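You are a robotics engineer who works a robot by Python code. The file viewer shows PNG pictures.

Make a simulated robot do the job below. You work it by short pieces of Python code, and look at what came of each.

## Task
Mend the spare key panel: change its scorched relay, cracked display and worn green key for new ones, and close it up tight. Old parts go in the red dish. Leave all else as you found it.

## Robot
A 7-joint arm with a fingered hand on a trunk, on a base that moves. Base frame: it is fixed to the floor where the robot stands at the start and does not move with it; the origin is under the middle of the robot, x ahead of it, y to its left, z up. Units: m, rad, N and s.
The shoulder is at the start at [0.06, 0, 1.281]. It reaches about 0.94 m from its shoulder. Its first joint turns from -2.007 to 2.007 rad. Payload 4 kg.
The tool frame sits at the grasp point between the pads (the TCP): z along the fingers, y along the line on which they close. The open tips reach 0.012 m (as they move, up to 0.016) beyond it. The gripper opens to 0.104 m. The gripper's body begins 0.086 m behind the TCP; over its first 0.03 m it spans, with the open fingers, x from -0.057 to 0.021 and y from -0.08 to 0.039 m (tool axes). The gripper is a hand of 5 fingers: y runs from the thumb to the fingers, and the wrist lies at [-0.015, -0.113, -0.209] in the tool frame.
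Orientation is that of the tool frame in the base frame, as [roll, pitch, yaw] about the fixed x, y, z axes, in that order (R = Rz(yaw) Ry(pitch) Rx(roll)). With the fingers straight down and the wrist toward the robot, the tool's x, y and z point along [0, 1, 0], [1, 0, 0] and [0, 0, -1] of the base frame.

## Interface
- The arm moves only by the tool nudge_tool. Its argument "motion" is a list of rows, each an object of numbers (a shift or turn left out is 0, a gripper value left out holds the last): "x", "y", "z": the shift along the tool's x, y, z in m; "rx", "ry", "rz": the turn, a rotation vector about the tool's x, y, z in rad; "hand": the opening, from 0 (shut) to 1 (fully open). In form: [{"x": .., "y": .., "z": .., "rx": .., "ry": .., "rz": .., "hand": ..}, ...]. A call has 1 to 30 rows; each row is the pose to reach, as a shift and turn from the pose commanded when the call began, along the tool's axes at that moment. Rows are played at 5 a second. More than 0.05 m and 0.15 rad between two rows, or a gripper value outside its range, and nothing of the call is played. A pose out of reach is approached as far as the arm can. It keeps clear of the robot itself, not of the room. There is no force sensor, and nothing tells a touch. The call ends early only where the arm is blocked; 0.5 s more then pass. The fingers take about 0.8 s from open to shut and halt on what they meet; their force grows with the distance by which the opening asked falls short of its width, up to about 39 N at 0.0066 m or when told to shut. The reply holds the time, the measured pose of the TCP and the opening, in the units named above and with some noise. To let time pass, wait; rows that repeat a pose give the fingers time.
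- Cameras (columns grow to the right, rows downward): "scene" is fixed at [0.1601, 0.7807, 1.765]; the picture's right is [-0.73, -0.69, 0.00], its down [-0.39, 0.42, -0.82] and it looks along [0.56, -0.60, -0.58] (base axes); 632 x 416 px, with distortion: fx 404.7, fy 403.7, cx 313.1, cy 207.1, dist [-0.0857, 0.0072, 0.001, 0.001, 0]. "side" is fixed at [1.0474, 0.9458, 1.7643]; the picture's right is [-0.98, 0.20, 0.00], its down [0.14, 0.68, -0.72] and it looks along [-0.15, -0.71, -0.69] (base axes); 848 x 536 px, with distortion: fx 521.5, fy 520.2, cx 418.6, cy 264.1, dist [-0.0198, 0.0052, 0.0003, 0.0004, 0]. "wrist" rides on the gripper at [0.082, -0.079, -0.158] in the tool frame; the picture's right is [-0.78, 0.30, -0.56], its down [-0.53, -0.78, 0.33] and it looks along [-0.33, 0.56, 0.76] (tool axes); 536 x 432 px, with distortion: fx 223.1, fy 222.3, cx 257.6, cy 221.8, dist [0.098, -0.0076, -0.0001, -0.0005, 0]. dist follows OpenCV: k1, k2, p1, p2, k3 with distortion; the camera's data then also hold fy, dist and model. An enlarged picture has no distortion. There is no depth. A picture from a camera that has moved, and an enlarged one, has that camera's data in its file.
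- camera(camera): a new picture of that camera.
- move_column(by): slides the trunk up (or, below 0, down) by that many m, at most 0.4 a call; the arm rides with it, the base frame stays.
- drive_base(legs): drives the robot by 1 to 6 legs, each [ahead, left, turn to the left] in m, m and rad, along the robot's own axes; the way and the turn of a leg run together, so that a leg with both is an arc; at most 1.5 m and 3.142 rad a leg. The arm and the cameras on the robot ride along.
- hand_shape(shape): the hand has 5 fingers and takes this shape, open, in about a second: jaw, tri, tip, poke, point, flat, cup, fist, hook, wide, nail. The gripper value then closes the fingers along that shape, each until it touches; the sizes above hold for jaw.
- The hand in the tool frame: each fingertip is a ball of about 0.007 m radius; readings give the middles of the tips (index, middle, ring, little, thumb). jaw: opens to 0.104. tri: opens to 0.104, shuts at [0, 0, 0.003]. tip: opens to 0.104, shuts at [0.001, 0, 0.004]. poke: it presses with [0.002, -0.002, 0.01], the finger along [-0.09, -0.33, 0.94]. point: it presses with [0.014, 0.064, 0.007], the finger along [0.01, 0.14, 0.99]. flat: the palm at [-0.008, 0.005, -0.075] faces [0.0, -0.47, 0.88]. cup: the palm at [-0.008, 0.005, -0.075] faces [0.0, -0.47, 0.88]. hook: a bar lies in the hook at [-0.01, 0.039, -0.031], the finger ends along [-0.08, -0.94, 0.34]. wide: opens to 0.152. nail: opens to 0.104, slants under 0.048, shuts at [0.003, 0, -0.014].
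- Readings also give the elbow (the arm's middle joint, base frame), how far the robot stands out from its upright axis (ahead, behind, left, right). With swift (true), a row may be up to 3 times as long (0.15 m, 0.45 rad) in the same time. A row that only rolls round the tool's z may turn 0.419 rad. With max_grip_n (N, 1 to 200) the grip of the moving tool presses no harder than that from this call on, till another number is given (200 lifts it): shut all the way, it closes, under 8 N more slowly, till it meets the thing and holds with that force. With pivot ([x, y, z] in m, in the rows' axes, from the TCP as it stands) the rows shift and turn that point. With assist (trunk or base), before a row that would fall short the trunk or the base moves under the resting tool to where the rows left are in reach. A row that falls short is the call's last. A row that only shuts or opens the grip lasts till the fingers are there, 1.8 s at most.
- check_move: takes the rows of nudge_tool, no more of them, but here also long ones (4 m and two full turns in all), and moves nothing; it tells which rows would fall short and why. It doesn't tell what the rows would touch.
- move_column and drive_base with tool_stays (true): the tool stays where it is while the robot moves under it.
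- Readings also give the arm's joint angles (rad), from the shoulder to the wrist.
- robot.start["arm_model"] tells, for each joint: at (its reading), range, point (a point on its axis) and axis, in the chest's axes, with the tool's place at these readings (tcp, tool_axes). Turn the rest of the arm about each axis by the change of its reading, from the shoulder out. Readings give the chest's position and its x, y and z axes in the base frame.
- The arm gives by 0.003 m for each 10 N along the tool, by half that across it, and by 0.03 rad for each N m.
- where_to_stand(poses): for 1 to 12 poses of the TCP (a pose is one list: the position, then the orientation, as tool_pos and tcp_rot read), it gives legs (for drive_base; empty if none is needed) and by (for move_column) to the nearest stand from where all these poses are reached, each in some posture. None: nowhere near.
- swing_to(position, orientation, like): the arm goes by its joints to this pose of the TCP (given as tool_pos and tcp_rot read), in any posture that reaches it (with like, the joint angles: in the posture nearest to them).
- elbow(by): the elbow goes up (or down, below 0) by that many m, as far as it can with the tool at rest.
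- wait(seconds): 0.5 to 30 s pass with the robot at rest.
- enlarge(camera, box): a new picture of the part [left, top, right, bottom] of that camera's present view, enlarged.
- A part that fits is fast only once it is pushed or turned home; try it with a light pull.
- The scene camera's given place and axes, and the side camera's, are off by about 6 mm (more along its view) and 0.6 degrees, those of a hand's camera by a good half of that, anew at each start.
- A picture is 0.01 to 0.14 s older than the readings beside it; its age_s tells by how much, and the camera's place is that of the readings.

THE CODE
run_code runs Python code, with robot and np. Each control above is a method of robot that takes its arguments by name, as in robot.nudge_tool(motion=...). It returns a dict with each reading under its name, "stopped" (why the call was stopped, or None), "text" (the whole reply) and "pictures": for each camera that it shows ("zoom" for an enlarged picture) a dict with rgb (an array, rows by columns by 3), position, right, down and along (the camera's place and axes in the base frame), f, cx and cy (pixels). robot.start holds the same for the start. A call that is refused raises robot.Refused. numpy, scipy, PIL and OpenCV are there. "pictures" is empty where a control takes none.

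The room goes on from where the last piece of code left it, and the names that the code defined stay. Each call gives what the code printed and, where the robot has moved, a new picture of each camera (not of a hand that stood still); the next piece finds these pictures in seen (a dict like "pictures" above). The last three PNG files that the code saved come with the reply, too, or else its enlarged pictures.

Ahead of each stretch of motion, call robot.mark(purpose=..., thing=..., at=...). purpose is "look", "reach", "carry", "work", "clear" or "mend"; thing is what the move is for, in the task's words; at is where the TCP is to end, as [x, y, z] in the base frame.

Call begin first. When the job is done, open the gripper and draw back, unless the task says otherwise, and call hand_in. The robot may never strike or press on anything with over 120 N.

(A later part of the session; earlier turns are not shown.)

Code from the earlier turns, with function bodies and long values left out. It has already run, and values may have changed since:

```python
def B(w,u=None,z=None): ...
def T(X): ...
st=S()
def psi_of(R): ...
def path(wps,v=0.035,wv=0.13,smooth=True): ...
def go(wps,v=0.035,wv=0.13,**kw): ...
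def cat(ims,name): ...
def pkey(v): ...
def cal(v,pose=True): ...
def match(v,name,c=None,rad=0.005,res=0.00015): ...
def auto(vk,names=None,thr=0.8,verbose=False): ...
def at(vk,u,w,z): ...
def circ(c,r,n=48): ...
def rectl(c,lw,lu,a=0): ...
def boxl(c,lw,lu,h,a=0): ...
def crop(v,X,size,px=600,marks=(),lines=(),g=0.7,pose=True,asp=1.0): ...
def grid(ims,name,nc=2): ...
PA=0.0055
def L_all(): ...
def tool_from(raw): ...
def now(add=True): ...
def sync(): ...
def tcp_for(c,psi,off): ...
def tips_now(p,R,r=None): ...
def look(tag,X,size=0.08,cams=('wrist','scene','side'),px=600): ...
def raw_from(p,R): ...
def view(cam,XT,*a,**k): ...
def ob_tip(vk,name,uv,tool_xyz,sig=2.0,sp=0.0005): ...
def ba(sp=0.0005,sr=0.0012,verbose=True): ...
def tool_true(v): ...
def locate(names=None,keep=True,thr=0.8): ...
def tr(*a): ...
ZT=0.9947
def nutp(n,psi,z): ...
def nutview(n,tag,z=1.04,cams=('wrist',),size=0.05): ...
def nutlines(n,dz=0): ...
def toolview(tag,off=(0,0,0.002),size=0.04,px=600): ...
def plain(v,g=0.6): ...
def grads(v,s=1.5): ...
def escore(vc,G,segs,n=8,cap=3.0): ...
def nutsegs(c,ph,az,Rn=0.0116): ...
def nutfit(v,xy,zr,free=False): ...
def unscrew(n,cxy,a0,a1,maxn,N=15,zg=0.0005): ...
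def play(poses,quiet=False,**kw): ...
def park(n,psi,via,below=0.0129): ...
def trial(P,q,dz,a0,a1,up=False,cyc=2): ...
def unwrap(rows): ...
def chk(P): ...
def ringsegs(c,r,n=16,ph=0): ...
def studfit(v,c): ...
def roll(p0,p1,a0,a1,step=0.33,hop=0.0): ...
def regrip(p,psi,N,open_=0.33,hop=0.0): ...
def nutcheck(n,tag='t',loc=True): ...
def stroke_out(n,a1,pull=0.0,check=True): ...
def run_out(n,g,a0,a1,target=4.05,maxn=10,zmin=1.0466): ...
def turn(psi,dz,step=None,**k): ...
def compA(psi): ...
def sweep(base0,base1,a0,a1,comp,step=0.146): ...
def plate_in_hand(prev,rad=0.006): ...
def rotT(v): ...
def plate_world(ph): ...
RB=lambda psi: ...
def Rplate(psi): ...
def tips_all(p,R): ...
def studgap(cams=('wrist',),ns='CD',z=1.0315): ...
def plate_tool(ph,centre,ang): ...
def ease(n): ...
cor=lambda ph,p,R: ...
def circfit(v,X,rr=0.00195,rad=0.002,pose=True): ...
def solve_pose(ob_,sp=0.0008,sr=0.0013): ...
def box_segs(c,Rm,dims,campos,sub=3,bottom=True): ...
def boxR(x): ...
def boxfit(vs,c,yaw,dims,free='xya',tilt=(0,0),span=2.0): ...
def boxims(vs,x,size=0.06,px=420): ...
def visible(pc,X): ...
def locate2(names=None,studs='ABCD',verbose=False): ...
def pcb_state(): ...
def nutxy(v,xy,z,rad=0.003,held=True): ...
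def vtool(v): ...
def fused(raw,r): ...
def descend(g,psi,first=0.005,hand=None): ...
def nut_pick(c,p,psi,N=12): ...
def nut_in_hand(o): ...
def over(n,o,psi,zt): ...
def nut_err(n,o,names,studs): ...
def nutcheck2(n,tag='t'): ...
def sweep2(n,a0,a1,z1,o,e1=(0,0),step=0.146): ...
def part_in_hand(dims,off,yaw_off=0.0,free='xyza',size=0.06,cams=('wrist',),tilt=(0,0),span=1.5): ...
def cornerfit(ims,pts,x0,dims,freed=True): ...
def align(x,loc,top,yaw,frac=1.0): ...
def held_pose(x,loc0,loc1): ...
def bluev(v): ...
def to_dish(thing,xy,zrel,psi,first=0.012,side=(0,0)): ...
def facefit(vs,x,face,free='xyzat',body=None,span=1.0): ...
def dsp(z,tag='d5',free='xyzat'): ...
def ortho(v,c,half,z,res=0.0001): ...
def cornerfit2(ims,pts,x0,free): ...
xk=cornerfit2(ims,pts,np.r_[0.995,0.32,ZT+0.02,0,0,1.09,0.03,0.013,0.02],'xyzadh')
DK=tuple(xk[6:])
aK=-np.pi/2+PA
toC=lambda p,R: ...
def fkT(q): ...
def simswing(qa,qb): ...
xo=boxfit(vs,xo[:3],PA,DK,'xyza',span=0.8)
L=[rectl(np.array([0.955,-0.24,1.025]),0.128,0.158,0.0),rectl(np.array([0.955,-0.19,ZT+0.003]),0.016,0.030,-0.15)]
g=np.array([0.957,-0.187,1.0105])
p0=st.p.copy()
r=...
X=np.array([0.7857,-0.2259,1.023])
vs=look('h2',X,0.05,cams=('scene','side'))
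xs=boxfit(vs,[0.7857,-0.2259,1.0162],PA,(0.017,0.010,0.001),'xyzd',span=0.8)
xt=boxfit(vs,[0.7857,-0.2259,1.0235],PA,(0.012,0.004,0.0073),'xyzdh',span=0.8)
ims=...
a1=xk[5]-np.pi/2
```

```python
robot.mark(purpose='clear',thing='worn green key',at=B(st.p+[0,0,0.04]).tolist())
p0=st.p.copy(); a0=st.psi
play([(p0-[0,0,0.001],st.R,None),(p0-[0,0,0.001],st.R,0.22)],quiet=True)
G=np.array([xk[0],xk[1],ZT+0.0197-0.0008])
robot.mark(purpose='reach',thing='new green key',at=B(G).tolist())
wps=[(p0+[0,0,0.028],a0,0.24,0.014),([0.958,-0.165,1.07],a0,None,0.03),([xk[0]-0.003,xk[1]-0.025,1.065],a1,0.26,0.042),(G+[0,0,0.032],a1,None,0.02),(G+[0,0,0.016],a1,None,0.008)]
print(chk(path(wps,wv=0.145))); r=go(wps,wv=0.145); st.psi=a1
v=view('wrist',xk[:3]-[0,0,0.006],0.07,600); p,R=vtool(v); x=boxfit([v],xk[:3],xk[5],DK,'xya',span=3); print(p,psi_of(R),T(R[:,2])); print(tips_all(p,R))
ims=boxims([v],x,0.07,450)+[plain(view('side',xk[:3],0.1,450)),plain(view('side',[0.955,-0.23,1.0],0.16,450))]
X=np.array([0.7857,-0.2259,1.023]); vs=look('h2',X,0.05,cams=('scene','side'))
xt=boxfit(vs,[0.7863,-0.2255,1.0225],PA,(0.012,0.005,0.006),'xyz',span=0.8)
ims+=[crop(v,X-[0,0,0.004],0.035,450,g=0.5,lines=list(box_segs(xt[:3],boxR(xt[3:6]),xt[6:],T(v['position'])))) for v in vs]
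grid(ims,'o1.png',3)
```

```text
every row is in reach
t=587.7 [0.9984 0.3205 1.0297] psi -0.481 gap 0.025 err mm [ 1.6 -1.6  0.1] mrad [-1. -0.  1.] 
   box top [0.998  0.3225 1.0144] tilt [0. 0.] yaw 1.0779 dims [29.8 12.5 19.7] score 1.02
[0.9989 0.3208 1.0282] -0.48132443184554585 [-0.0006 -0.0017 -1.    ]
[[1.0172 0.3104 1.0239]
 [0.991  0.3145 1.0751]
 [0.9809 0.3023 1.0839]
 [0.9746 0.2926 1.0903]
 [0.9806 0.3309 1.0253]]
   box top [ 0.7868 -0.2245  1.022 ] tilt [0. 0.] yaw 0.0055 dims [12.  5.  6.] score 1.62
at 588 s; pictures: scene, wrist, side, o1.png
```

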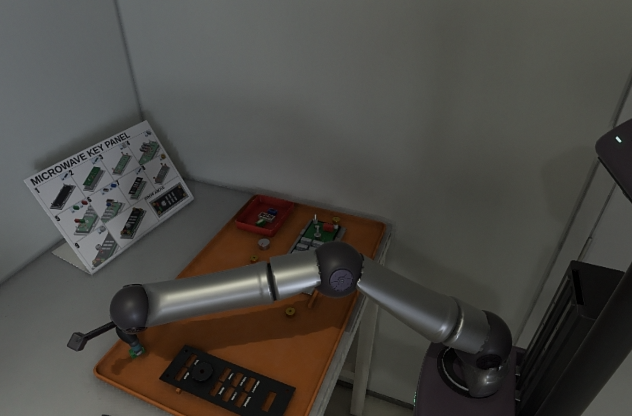

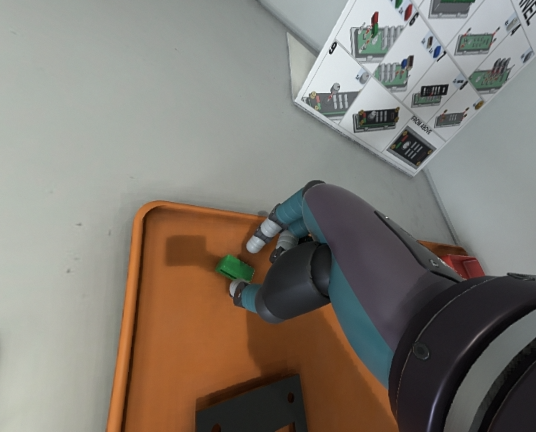

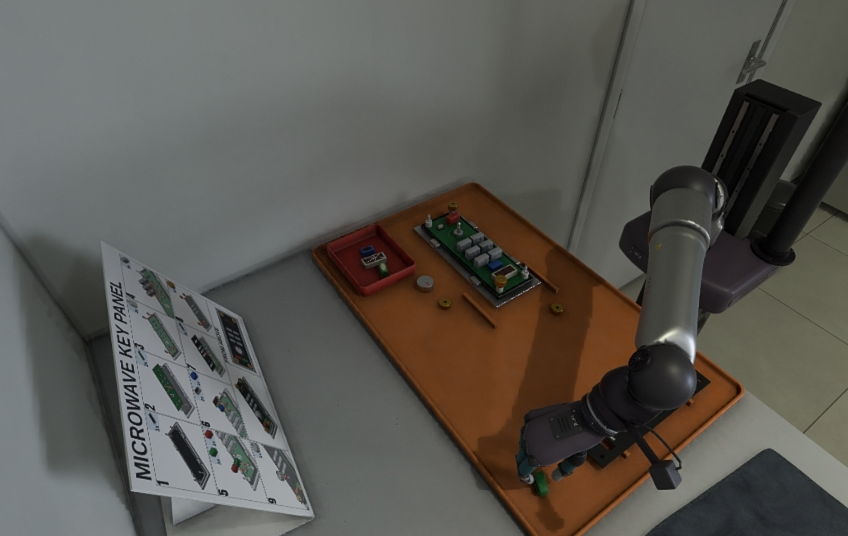

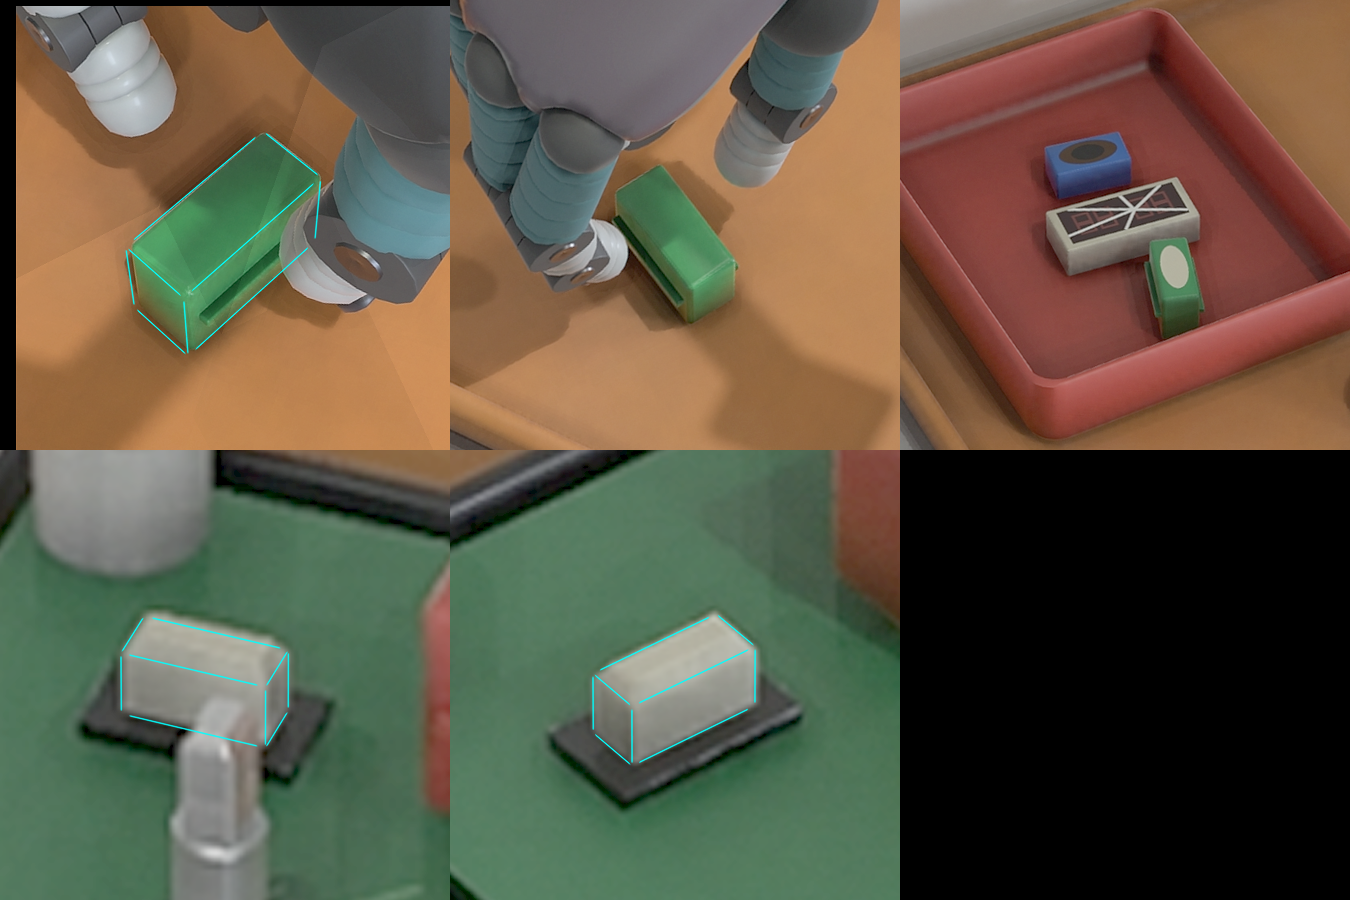

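```python
g=st.p+np.array([-0.0009,0.0015,0]); g[2]=1.0140
r=go([(g+[0,0,0.010],a1,0.23,0.005),(g+[0,0,0.003],a1,None,0.007),(g,a1,None,0.003)],quiet=True)
r=play([(st.p,st.R,0.0)],max_grip_n=14); print(r['fingertips'])
v=toolview('t',size=0.07); p,R=vtool(v); x=boxfit([v],[p[0],p[1],xk[2]],xk[5],DK,'xya'); o=R.T@B(x[:3]-p); print(o*1000,p); im0=boxims([v],x,0.06,420)
HK=np.array([0.7868,-0.2245,1.0362])
g=tcp_for(HK+[0,0,0.0125],aK,o)
robot.mark(purpose='carry',thing='new green key',at=B(g-[0,0,0.0125]).tolist())
p0=st.p.copy()
r=go([(p0+[0,0,0.008],a1,None,0.008),(p0+[-0.004,-0.008,0.04],a1-0.02,None,0.02)],quiet=True)
print('gap',r['finger_gap'])
if r['finger_gap']>0.006:
    wps=[([0.97,0.25,1.09],a1-0.15),([0.795,-0.205,1.095],aK+0.04,None,0.04),(g+[0,0.002,0.02],aK,None,0.02),(g,aK,None,0.008)]
    print(chk(path(wps,wv=0.145))); r=go(wps,wv=0.145); st.psi=aK
    locate2(None,'A')
    v=toolview('t',size=0.07); p,R=vtool(v); X=p+T(R@o)
    vs=look('k3',X-[0,0,0.01],0.07,cams=('scene','side')); print(p,X)
    x=boxfit([v]+vs,X,PA,DK,'xyza',span=1.0)
    cat(im0+boxims([v]+vs,x,0.06,420),'o1.png')
```

```text
t=590.2 [0.9974 0.3231 1.015 ] psi -0.481 gap 0.0078 err mm [ 1.5 -0.5  1. ] mrad [-1. -0.  1.] 
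[[0.0008, 0.0116, 0.0036], [-0.0088, -0.0033, -0.0508], [-0.0244, -0.0062, -0.0587], [-0.0362, -0.0073, -0.0654], [-0.0002, -0.0122, 0.004]]
   box top [0.9975 0.323  1.0144] tilt [0. 0.] yaw 1.1810 dims [29.8 12.5 19.7] score 0.72
[ 0.1344  0.2876 -0.8917] [0.9972 0.323  1.0135]
gap 0.0079
every row is in reach
t=596.0 [ 0.7885 -0.2238  1.0518] psi -1.564 gap 0.0045 err mm [1.9 0.5 4. ] mrad [-2. -1.  1.] 
   located [ 0.7886 -0.2242  1.0514] psi -1.5665 tilt [ 0.0015 -0.0016] vs cmd [1.9 0.1 3.6] vs reading [ 0.  -0.4 -0.4] ['q7', 'q8', 'sA'] rms mm 0.21
[ 0.7886 -0.2242  1.0514] [ 0.7887 -0.2244  1.0523]
   box top [ 0.7888 -0.2284  1.0533] tilt [0. 0.] yaw 0.2322 dims [29.8 12.5 19.7] score 1.01
at 596 s; pictures: scene, wrist, side, o1.png
```

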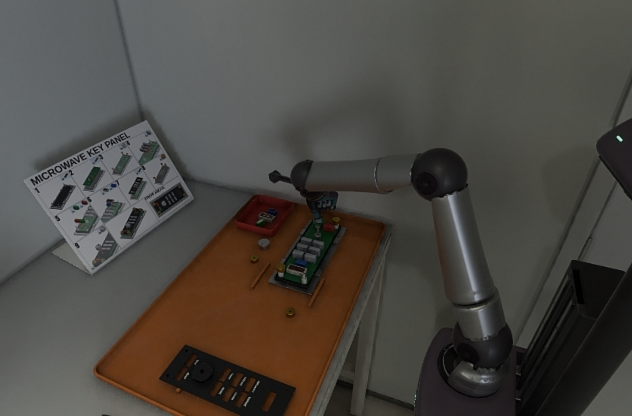

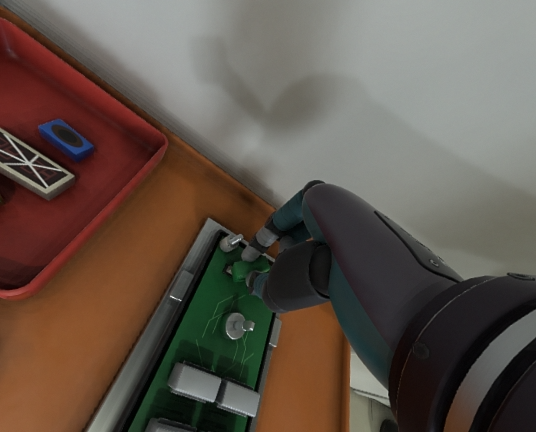

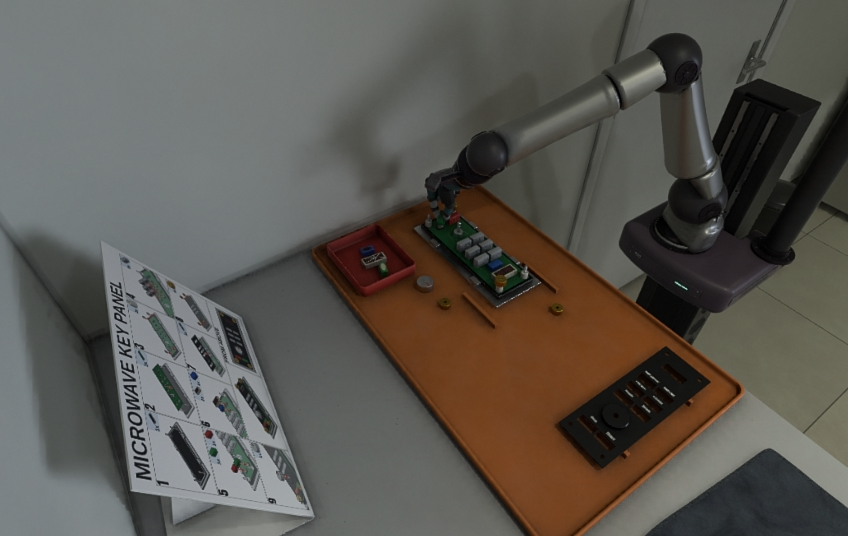

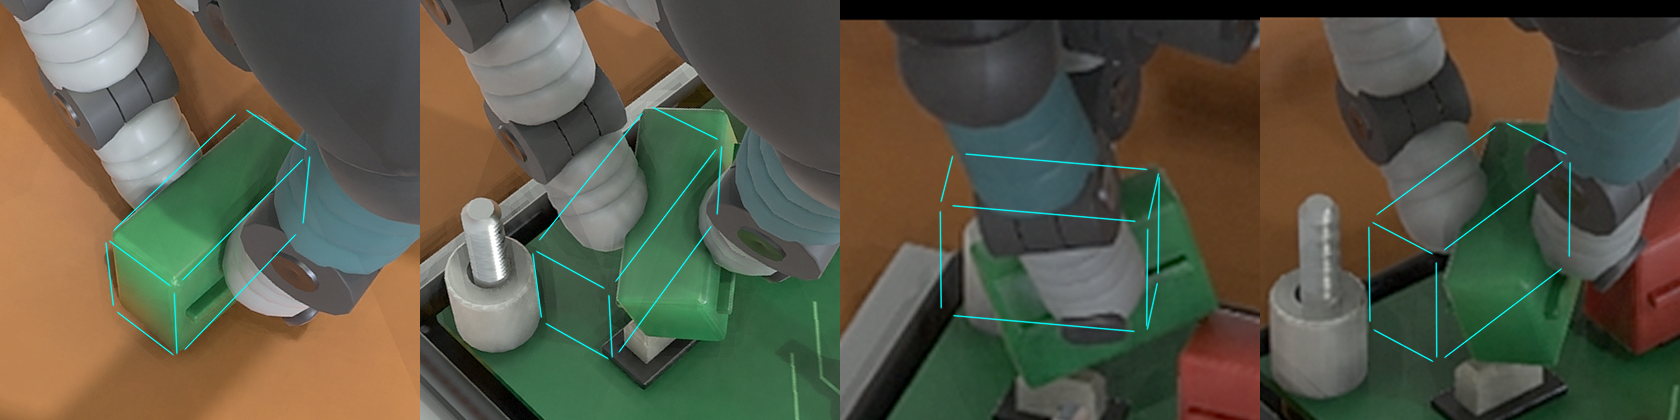

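```python
print(r['fingertips'], tips_all(*st.loc))
X=np.array([0.783,-0.224,1.04]); vs=look('k3',X,0.09)
ims=[crop(v,X,0.07,620,g=0.5) for v in vs]; cat(ims,'o1.png')
```

```text
[[0.0019, 0.0086, 0.0041], [-0.0089, -0.0018, -0.0582], [-0.0254, -0.0039, -0.0649], [-0.0368, -0.0056, -0.0693], [-0.0102, -0.0092, 0.0025]] [[ 0.7905 -0.2328  1.0473]
 [ 0.7796 -0.2223  1.1096]
 [ 0.7631 -0.2203  1.1163]
 [ 0.7517 -0.2186  1.1206]
 [ 0.7783 -0.215   1.0489]]
at 596 s; pictures: o1.png
```

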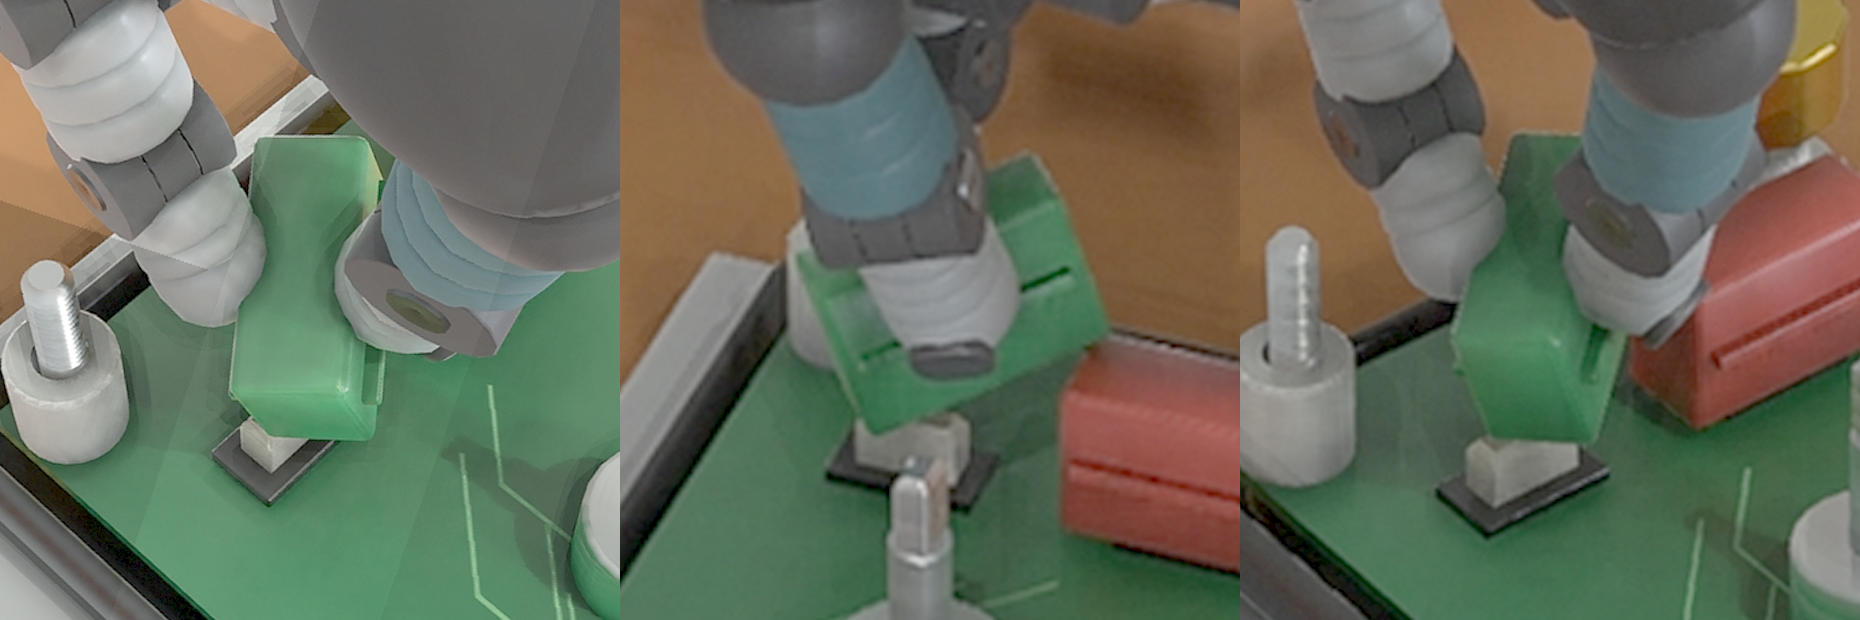

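```python
robot.mark(purpose='mend',thing='new green key',at=B(st.p+[0,0,0.012]).tolist())
r=go([(st.p+[0,0,0.004],aK,None,0.002),(st.p+[0,0,0.012],aK,None,0.002)],max_grip_n=6); print(r['fingertips'])
X=np.array([0.783,-0.224,1.046]); vs=look('k3',X,0.09)
ims=[crop(v,X,0.07,620,g=0.5) for v in vs]; cat(ims,'o1.png')
```

```text
t=598.3 [ 0.7855 -0.224   1.0592] psi -1.566 gap 0.0039 err mm [-1.1  0.2 -0.6] mrad [-2. -1. -1.] 
[[0.0005, 0.0102, 0.0048], [-0.0089, -0.0018, -0.0582], [-0.0254, -0.0039, -0.0649], [-0.0368, -0.0056, -0.0693], [-0.0076, -0.011, 0.0018]]
at 598 s; pictures: scene, wrist, side, o1.png
```

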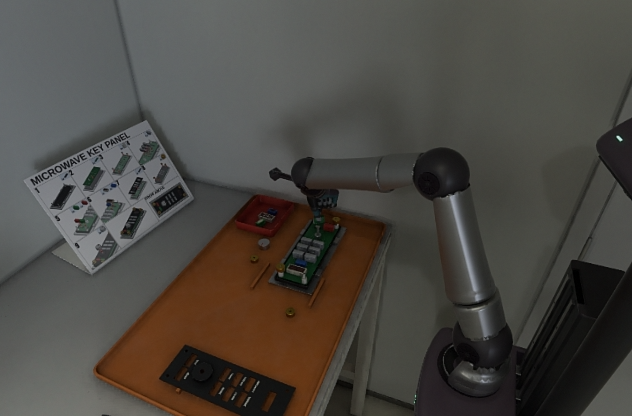

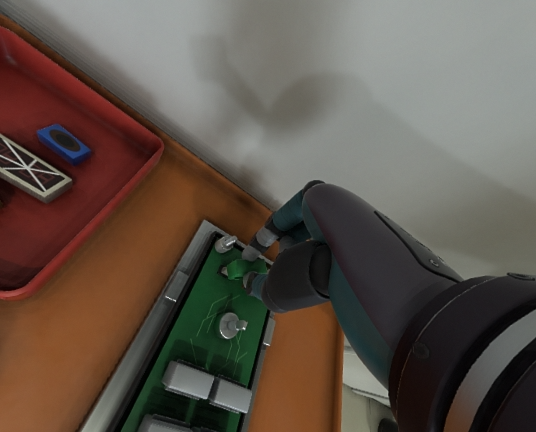

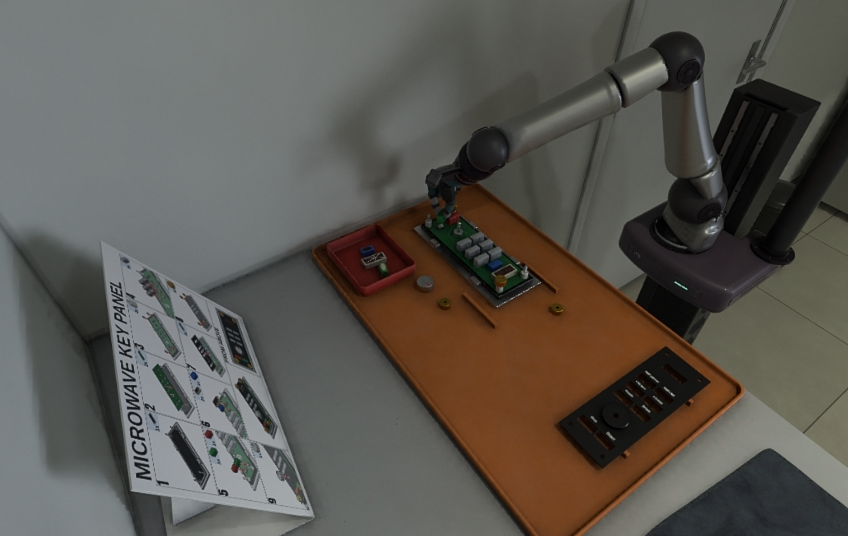

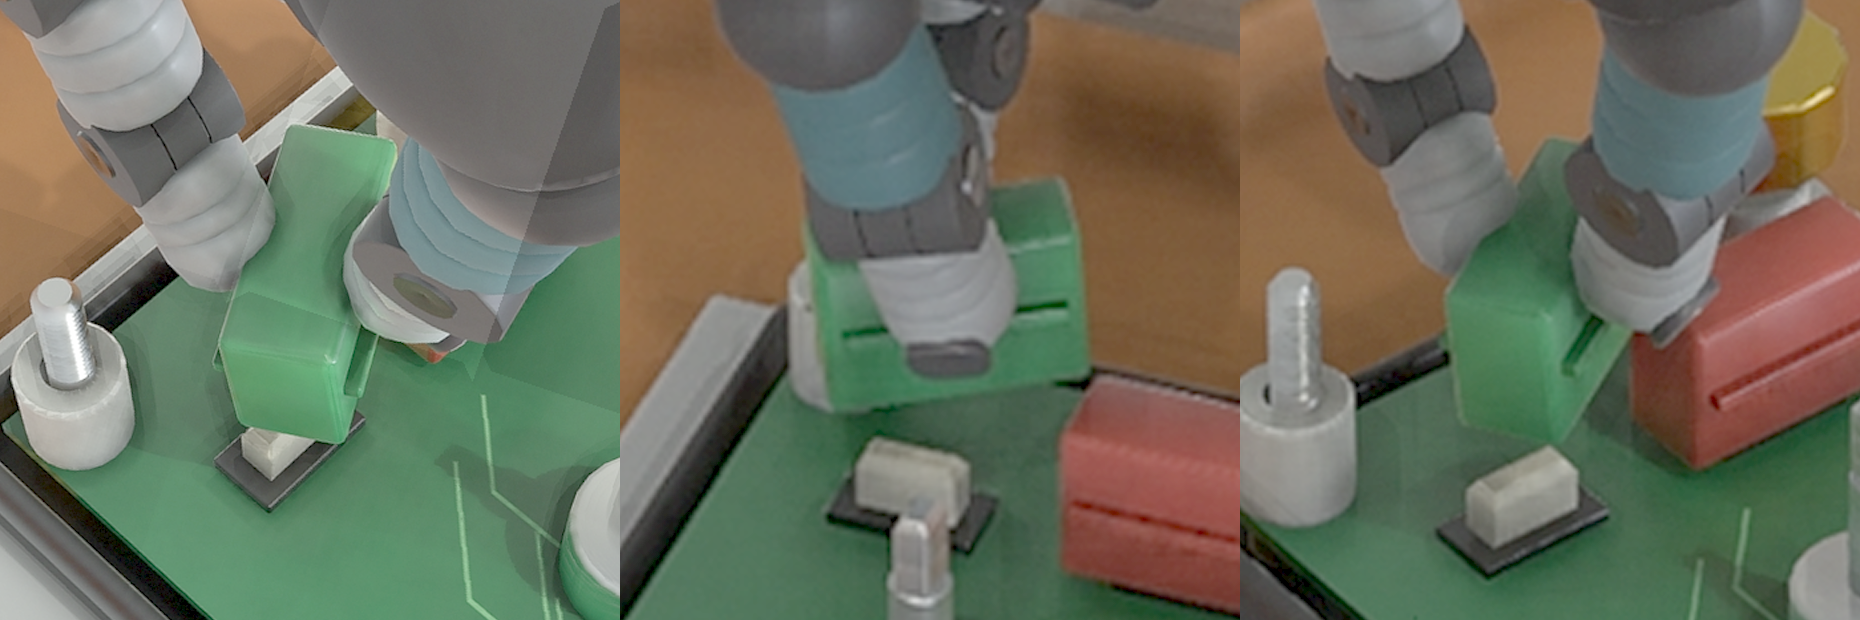

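```python
def relocate(ims,vs):
    loc=locate2(None,'A'); vc=cal(vs[0]); old=ims[0].v['position'].copy()
    for k in ('position','right','down','along'): ims[0].v[k]=vc[k]
    print('cam shift',((vc['position']-old)*1000).round(1)); return loc
loc0=relocate(ims,vs)
pts=[(0,1,-1,0,(220,345)),(0,1,1,0,(331,359)),(0,-1,-1,0,(289,125)),(0,-1,1,0,(394,141)),(0,1,-1,1,(240,429)),(0,1,1,1,(343,444)),
(1,-1,-1,0,(440,178)),(1,-1,1,0,(460,233)),(1,-1,1,1,(469,376)),(1,1,1,1,(212,411)),
(2,1,-1,0,(207,290)),(2,1,1,0,(307,313)),(2,1,1,1,(318,442)),(2,1,-1,1,(220,423)),(2,-1,-1,0,(307,140))]
x=cornerfit2(ims,pts,np.r_[0.783,-0.224,1.058,0,0,0.35,DK],'xyzta'); x0=x.copy()
print(loc0[0]); cat(boxims(vs,x,0.06,500),'o1.png')
```

```text
located [ 0.7867 -0.2245  1.0595] psi -1.5669 tilt [ 0.0008 -0.0023] vs cmd [ 0.  -0.3 -0.3] vs reading [ 1.1 -0.6  0.3] ['q7', 'q8', 'sA'] rms mm 0.21
cam shift [0.9 2.2 1.8]
[ 0.7824 -0.2249  1.0577  0.0326  0.0721  0.5285  0.0298  0.0125  0.0197] res px [ 0. -5. -3. -0. -3. -3. -7. -3. -0. -7. -4. -4. -4.  2. -7.  4. -8.  1. -4.  0.  3.  4.  1.  1.  3.  2.  4.  0.  3. -3.]
[ 0.7867 -0.2245  1.0595]
at 598 s; pictures: o1.png
```

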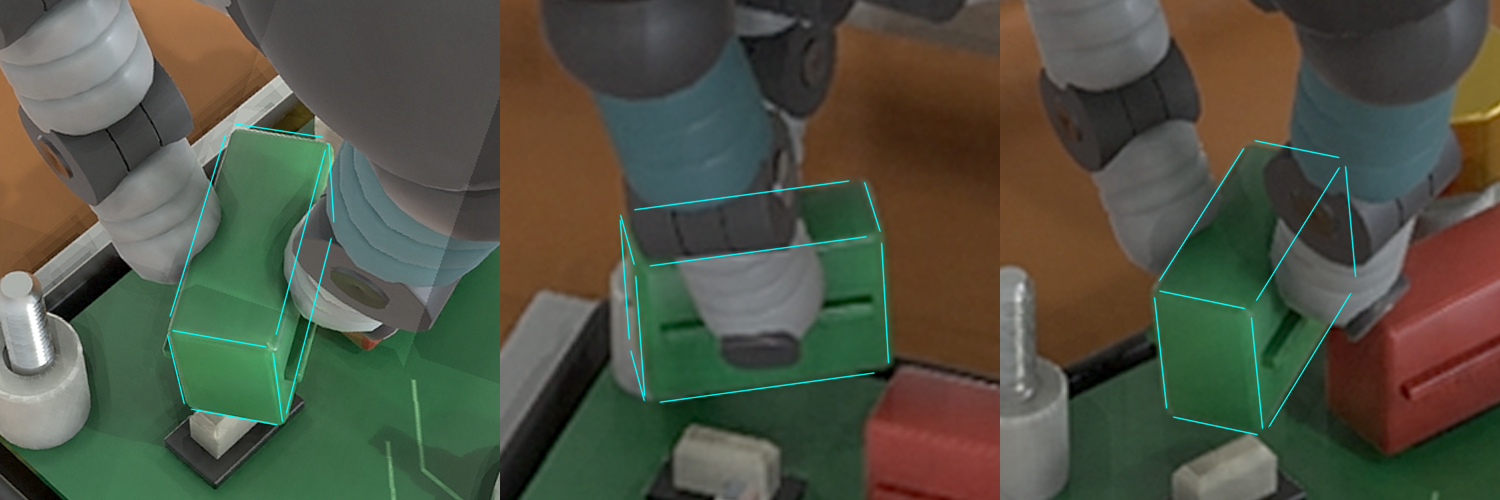

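```python
robot.mark(purpose='carry',thing='new green key',at=B([0.79,-0.227,1.04]).tolist())
g,Rg=align(x,loc0,[0.7868,-0.2245,1.0575],PA)
P=[]
for s in ease(7):
    xs_=x[:3]+(np.array([0.7868,-0.2245,1.0575])-x[:3])*s; gg,RR=align(x,loc0,xs_,PA,frac=s); P.append((gg,RR,None))
r=play(P); st.psi=psi_of(st.R); print(r['fingertips'])
locate2(None,'A'); x=held_pose(x0,loc0,st.loc); print(x.round(4))
vs=look('k3',x[:3]-[0,0,0.01],0.08); ims=[crop(v,x[:3]-[0,0,0.012],0.06,600,g=0.5,lines=list(box_segs(x[:3],boxR(x[3:6]),x[6:],T(v['position'])))) for v in vs]; cat(ims,'o1.png')
```

```text
t=600.4 [ 0.7918 -0.2247  1.0596] psi -2.089 gap 0.0039 err mm [ 1.3  1.2 -0.3] mrad [ 2. -2.  1.] 
[[0.0005, 0.0102, 0.0048], [-0.0089, -0.0018, -0.0582], [-0.0254, -0.0039, -0.0649], [-0.0368, -0.0056, -0.0693], [-0.0076, -0.011, 0.0018]]
   located [ 0.7915 -0.2255  1.0607] psi -2.0911 tilt [ 0.048  -0.0623] vs cmd [1.  0.4 0.8] vs reading [-0.3 -0.9  1.1] ['q8', 'sA'] rms mm 0.15
[ 0.7877 -0.2238  1.0587  0.0042 -0.0023  0.0057  0.0298  0.0125  0.0197]
at 600 s; pictures: scene, wrist, side, o1.png
```

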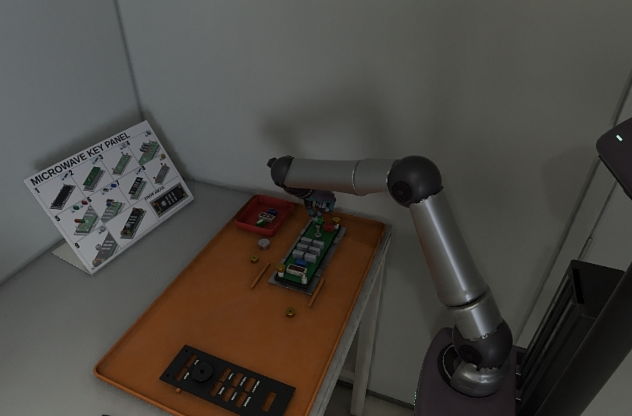

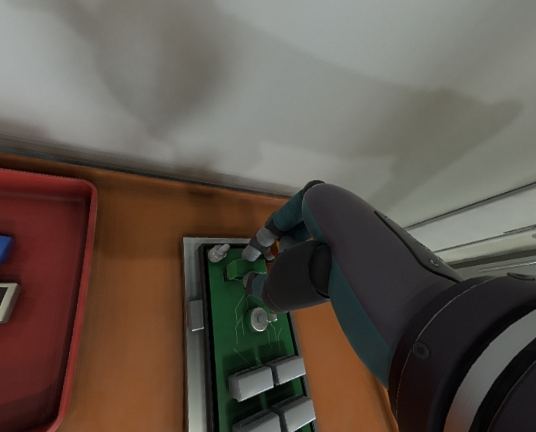

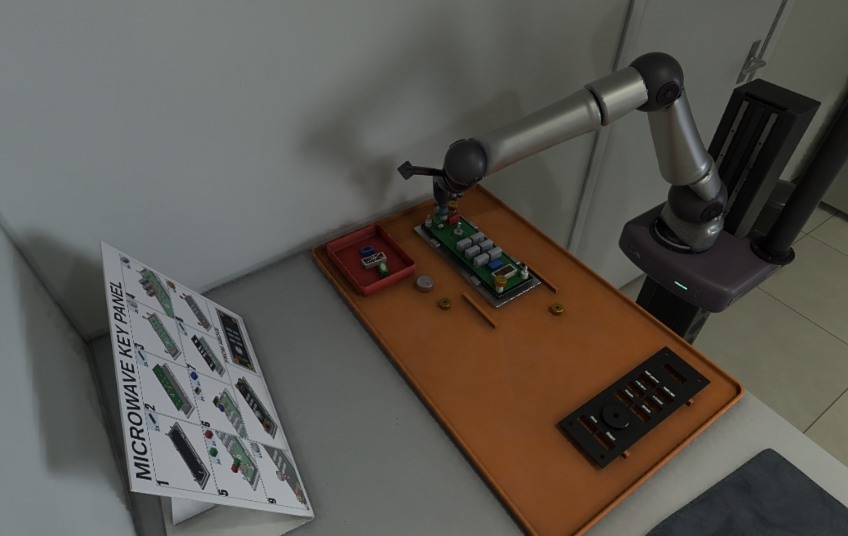

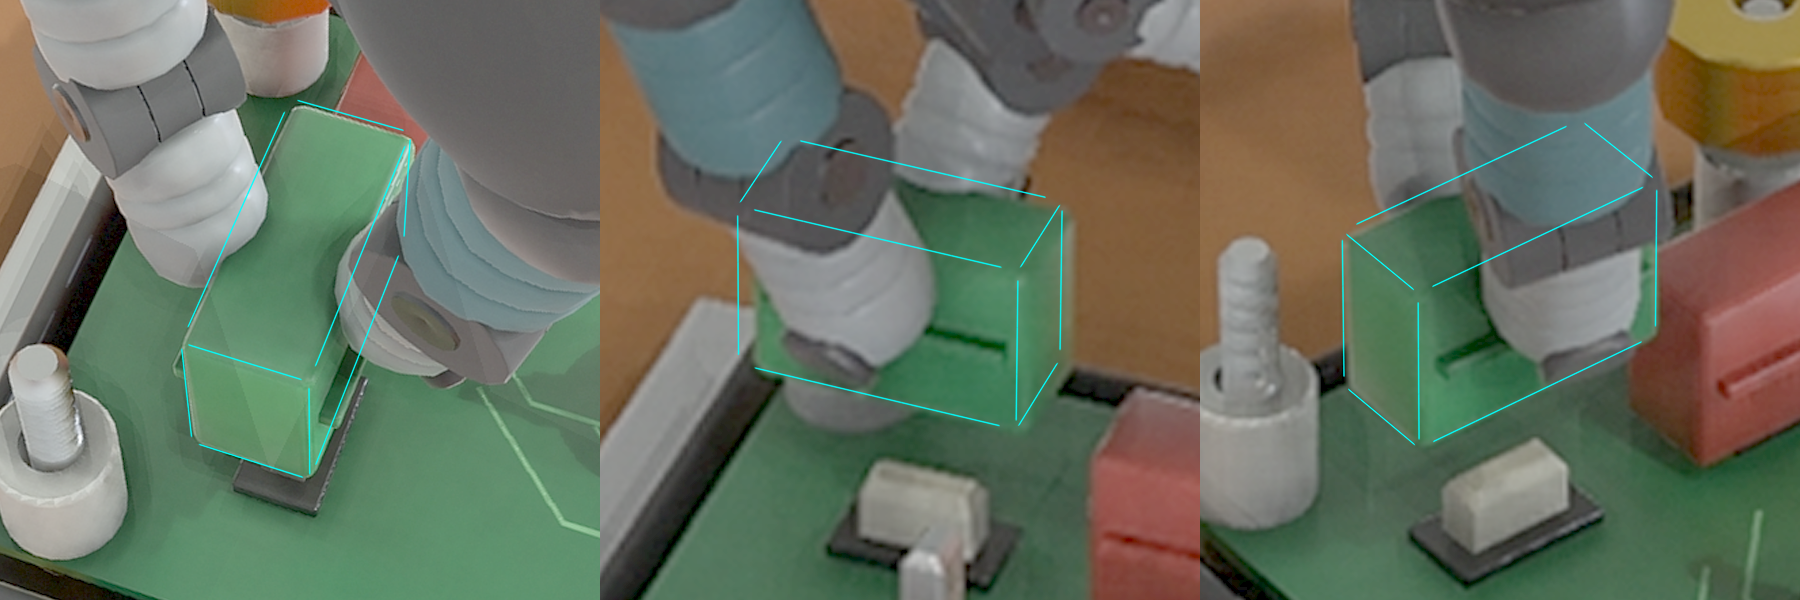

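```python
xt=boxfit(vs[1:],xt[:3],PA,(0.012,0.005,0.006),'xyz',span=0.6)
def greenv(v):
    q=dict(v); a=v['rgb'].astype(np.float32); s=a.sum(2)+30; b=np.clip((a[...,1]-a[...,0])/s*600,0,255); q['rgb']=np.dstack([b,a[...,1]*1.5,a[...,1]*1.5]).clip(0,255).astype(np.uint8); return q
x1=boxfit([greenv(v) for v in vs],x[:3],x[5],DK,'xyz',span=0.6)
g=st.p+np.r_[xt[:2]-x1[:2],1.0445-x1[2]]
r=go([(g+[0,0,0.004],st.R,None,0.004),(g,st.R,None,0.002)])
locate2(None,'A'); x=held_pose(x0,loc0,st.loc); print(x.round(4))
vs=look('k4',x[:3]-[0,0,0.01],0.08)
x1=boxfit([greenv(v) for v in vs],x[:3],x[5],DK,'xyz',span=0.6)
ims=[crop(v,x[:3]-[0,0,0.014],0.05,600,g=0.5,lines=list(box_segs(x1[:3],boxR(x1[3:6]),x1[6:],T(v['position'])))) for v in vs]; cat(ims,'o1.png')
```

```text
box top [ 0.7857 -0.2255  1.0219] tilt [0. 0.] yaw 0.0055 dims [12.  5.  6.] score 1.57
   box top [ 0.7871 -0.2239  1.0574] tilt [0. 0.] yaw 0.0057 dims [29.8 12.5 19.7] score 2.20
t=601.7 [ 0.7882 -0.2272  1.0465] psi -2.089 gap 0.0039 err mm [-0.9  0.3 -0.5] mrad [ 2. -2.  1.] 
   located [ 0.7898 -0.227   1.0477] psi -2.0909 tilt [ 0.0483 -0.0625] vs cmd [0.6 0.4 0.8] vs reading [1.5 0.2 1.2] ['q8', 'sA'] rms mm 0.19
[ 0.786  -0.2253  1.0457  0.0041 -0.0026  0.0059  0.0298  0.0125  0.0197]
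   box top [ 0.7853 -0.2255  1.0442] tilt [0. 0.] yaw 0.0059 dims [29.8 12.5 19.7] score 2.22
at 602 s; pictures: scene, wrist, side, o1.png
```

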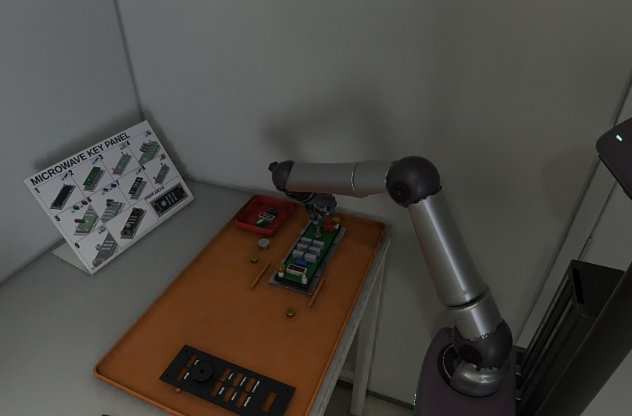

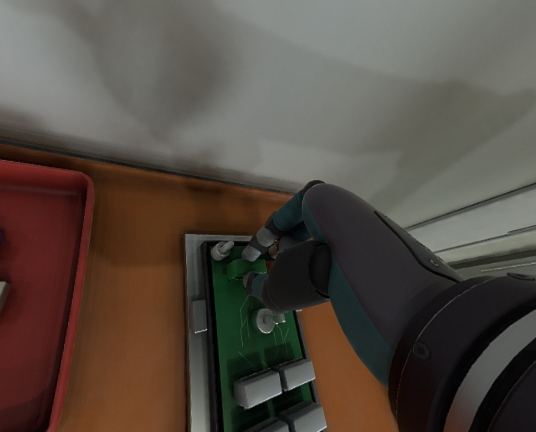

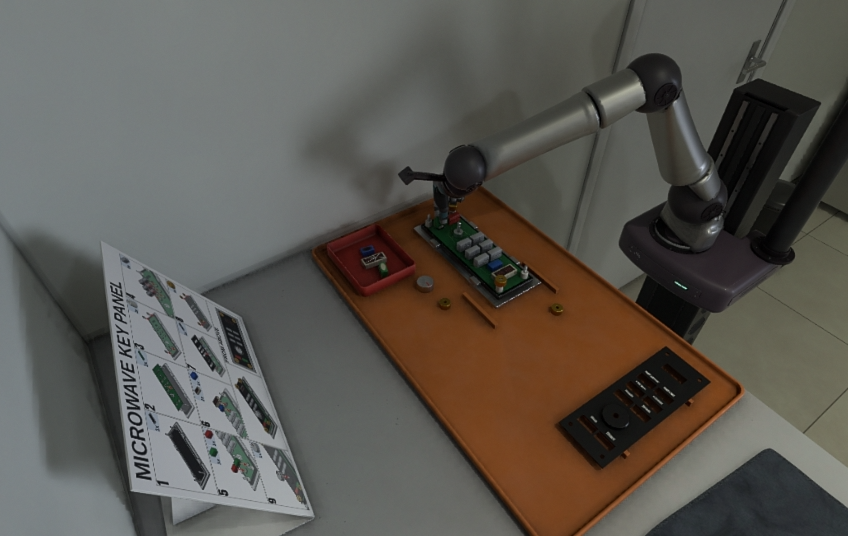

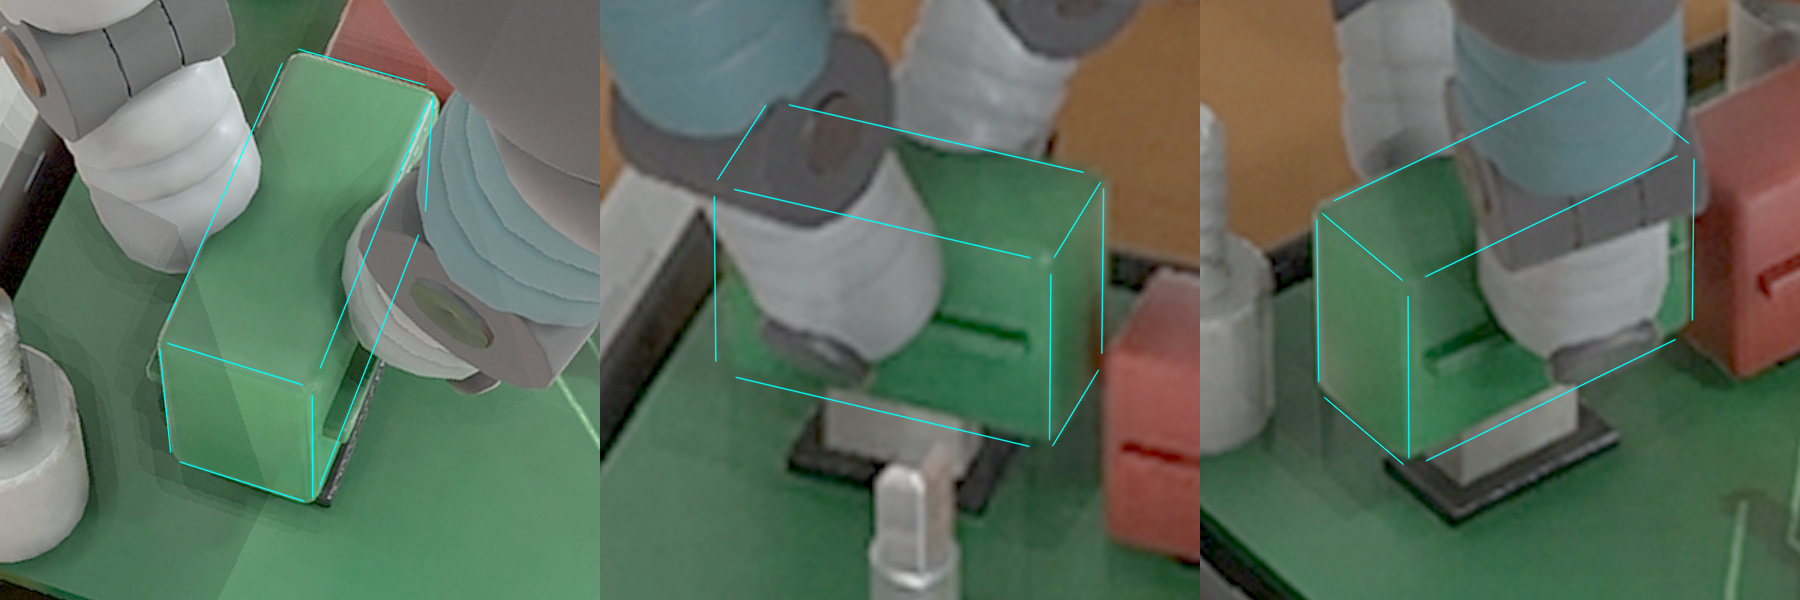

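```python
robot.mark(purpose='work',thing='new green key',at=B(st.p-[0,0,0.008]).tolist())
g=st.p+[0.0003,0.0001,0]
r=go([(g-[0,0,0.001],st.R,None,0.001),(g-[0,0,0.0072],st.R,None,0.0012)]); print(r['fingertips'])
locate2(None,'A'); x=held_pose(x0,loc0,st.loc); print(x.round(4))
vs=look('k5',x[:3]-[0,0,0.01],0.08)
x1=boxfit([greenv(v) for v in vs],[0.7855,-0.2255,1.0385],x[5],DK,'xyz',span=1.5); x1=boxfit([greenv(v) for v in vs],x1[:3],x1[5],DK,'xyzat',span=0.3)
ims=[crop(v,[0.7857,-0.2255,1.028],0.05,600,g=0.5,lines=list(box_segs(x1[:3],boxR(x1[3:6]),x1[6:],T(v['position'])))) for v in vs]; cat(ims,'o1.png')
```

```text
t=604.4 [ 0.7887 -0.2276  1.0401] psi -2.089 gap 0.004 err mm [-0.7 -0.2  0.3] mrad [ 2. -2.  1.] 
[[0.0005, 0.0102, 0.0048], [-0.0089, -0.0018, -0.0582], [-0.0254, -0.0039, -0.0649], [-0.0368, -0.0056, -0.0693], [-0.0076, -0.011, 0.0018]]
   located [ 0.7904 -0.2274  1.0419] psi -2.0905 tilt [ 0.0487 -0.0619] vs cmd [ 1.  -0.   2.1] vs reading [1.7 0.2 1.8] ['q8', 'sA'] rms mm 0.23
[ 0.7867 -0.2257  1.0399  0.0047 -0.0029  0.0063  0.0298  0.0125  0.0197]
   box top [ 0.7864 -0.2248  1.0389] tilt [0. 0.] yaw 0.0063 dims [29.8 12.5 19.7] score 2.15
   box top [ 0.7856 -0.2255  1.0384] tilt [ 0.033 -0.069] yaw 0.0699 dims [29.8 12.5 19.7] score 2.26
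at 604 s; pictures: scene, wrist, side, o1.png
```

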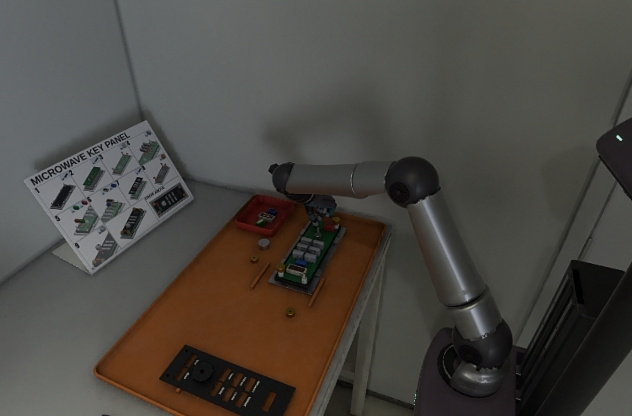

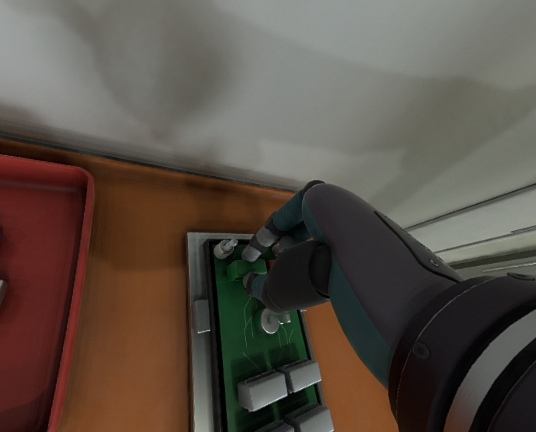

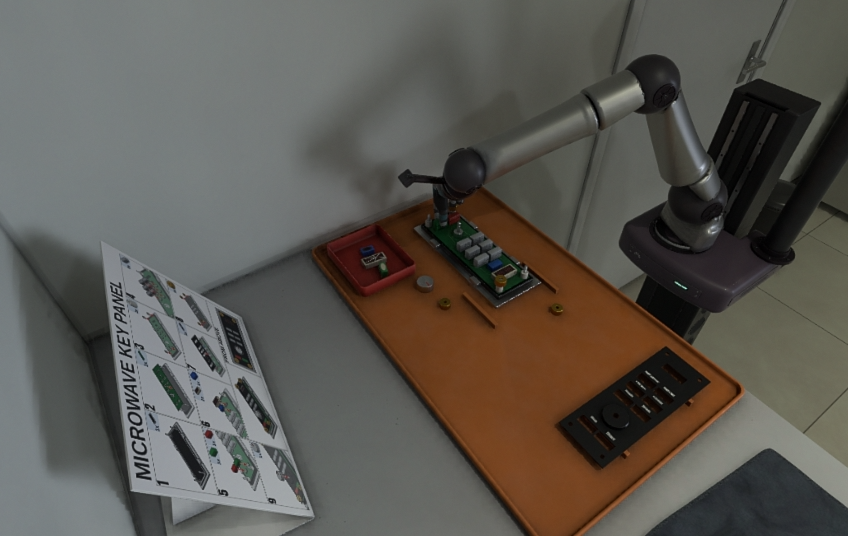

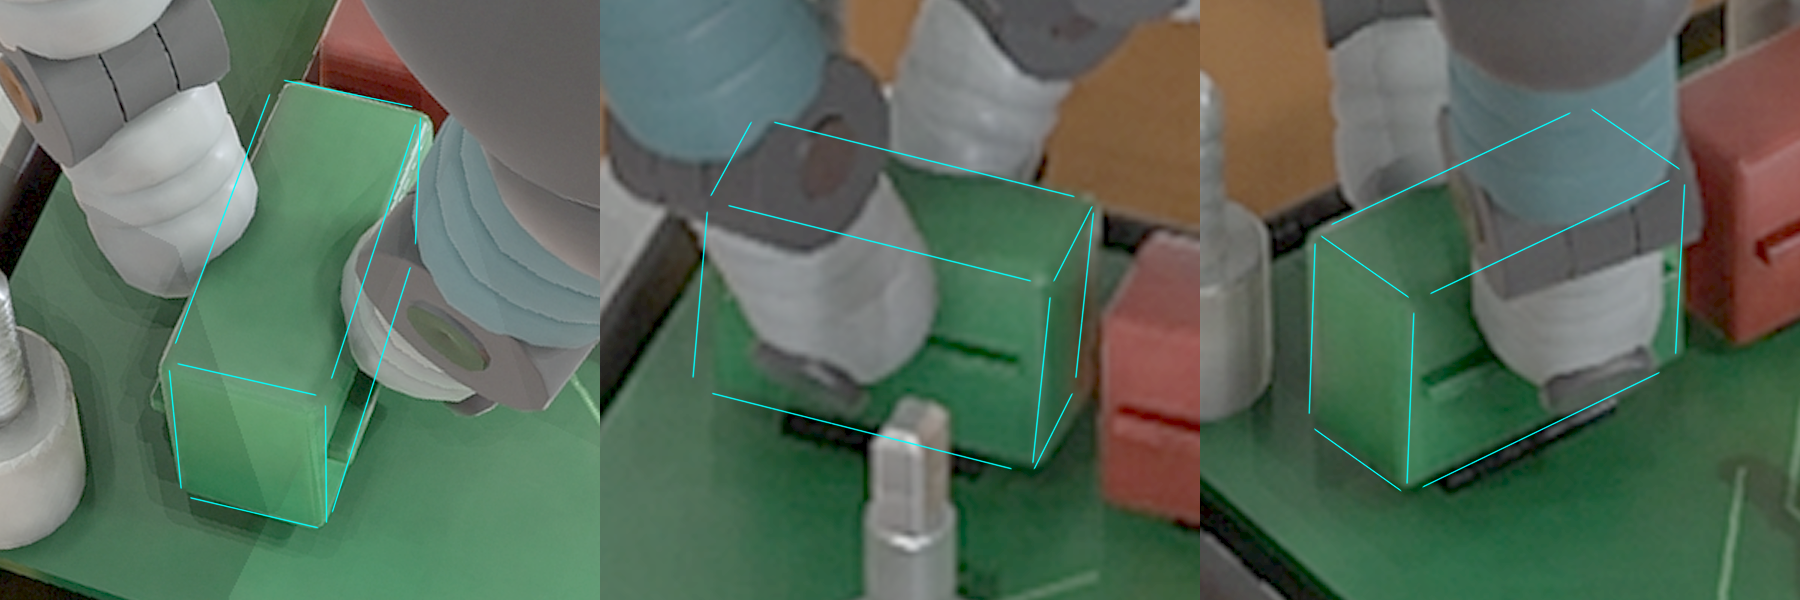

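```python
play([(st.p,st.R,0.26)],quiet=True)
g=np.array([0.7860,-0.2250,1.0395])
r=go([(g,aK,0.24)],wv=0.14); st.psi=aK
locate2(None,'A'); print(tips_all(*st.loc))
vs=look('k5',[0.7857,-0.2255,1.028],0.08)
x1=boxfit([greenv(v) for v in vs],[0.7857,-0.2255,1.0388],PA,DK,'xyz',span=0.7)
ims=[crop(v,[0.7857,-0.2255,1.030],0.06,600,g=0.5,lines=list(box_segs(x1[:3],boxR(x1[3:6]),x1[6:],T(v['position'])))) for v in vs]; cat(ims,'o1.png')
```

```text
t=607.5 [ 0.7866 -0.2255  1.0394] psi -1.566 gap 0.0239 err mm [ 0.6 -0.5 -0.1] mrad [-4. -1. -1.] 
   located [ 0.7861 -0.2253  1.0387] psi -1.5682 tilt [ 0.0018 -0.0045] vs cmd [ 0.1 -0.3 -0.8] vs reading [-0.4  0.2 -0.7] ['q8', 'sA'] rms mm 0.23
[[ 0.7863 -0.2459  1.0349]
 [ 0.778  -0.221   1.0852]
 [ 0.7606 -0.2184  1.0941]
 [ 0.7498 -0.2174  1.1005]
 [ 0.786  -0.2039  1.0355]]
   box top [ 0.7865 -0.2244  1.0382] tilt [0. 0.] yaw 0.0055 dims [29.8 12.5 19.7] score 2.11
at 607 s; pictures: scene, wrist, side, o1.png
```

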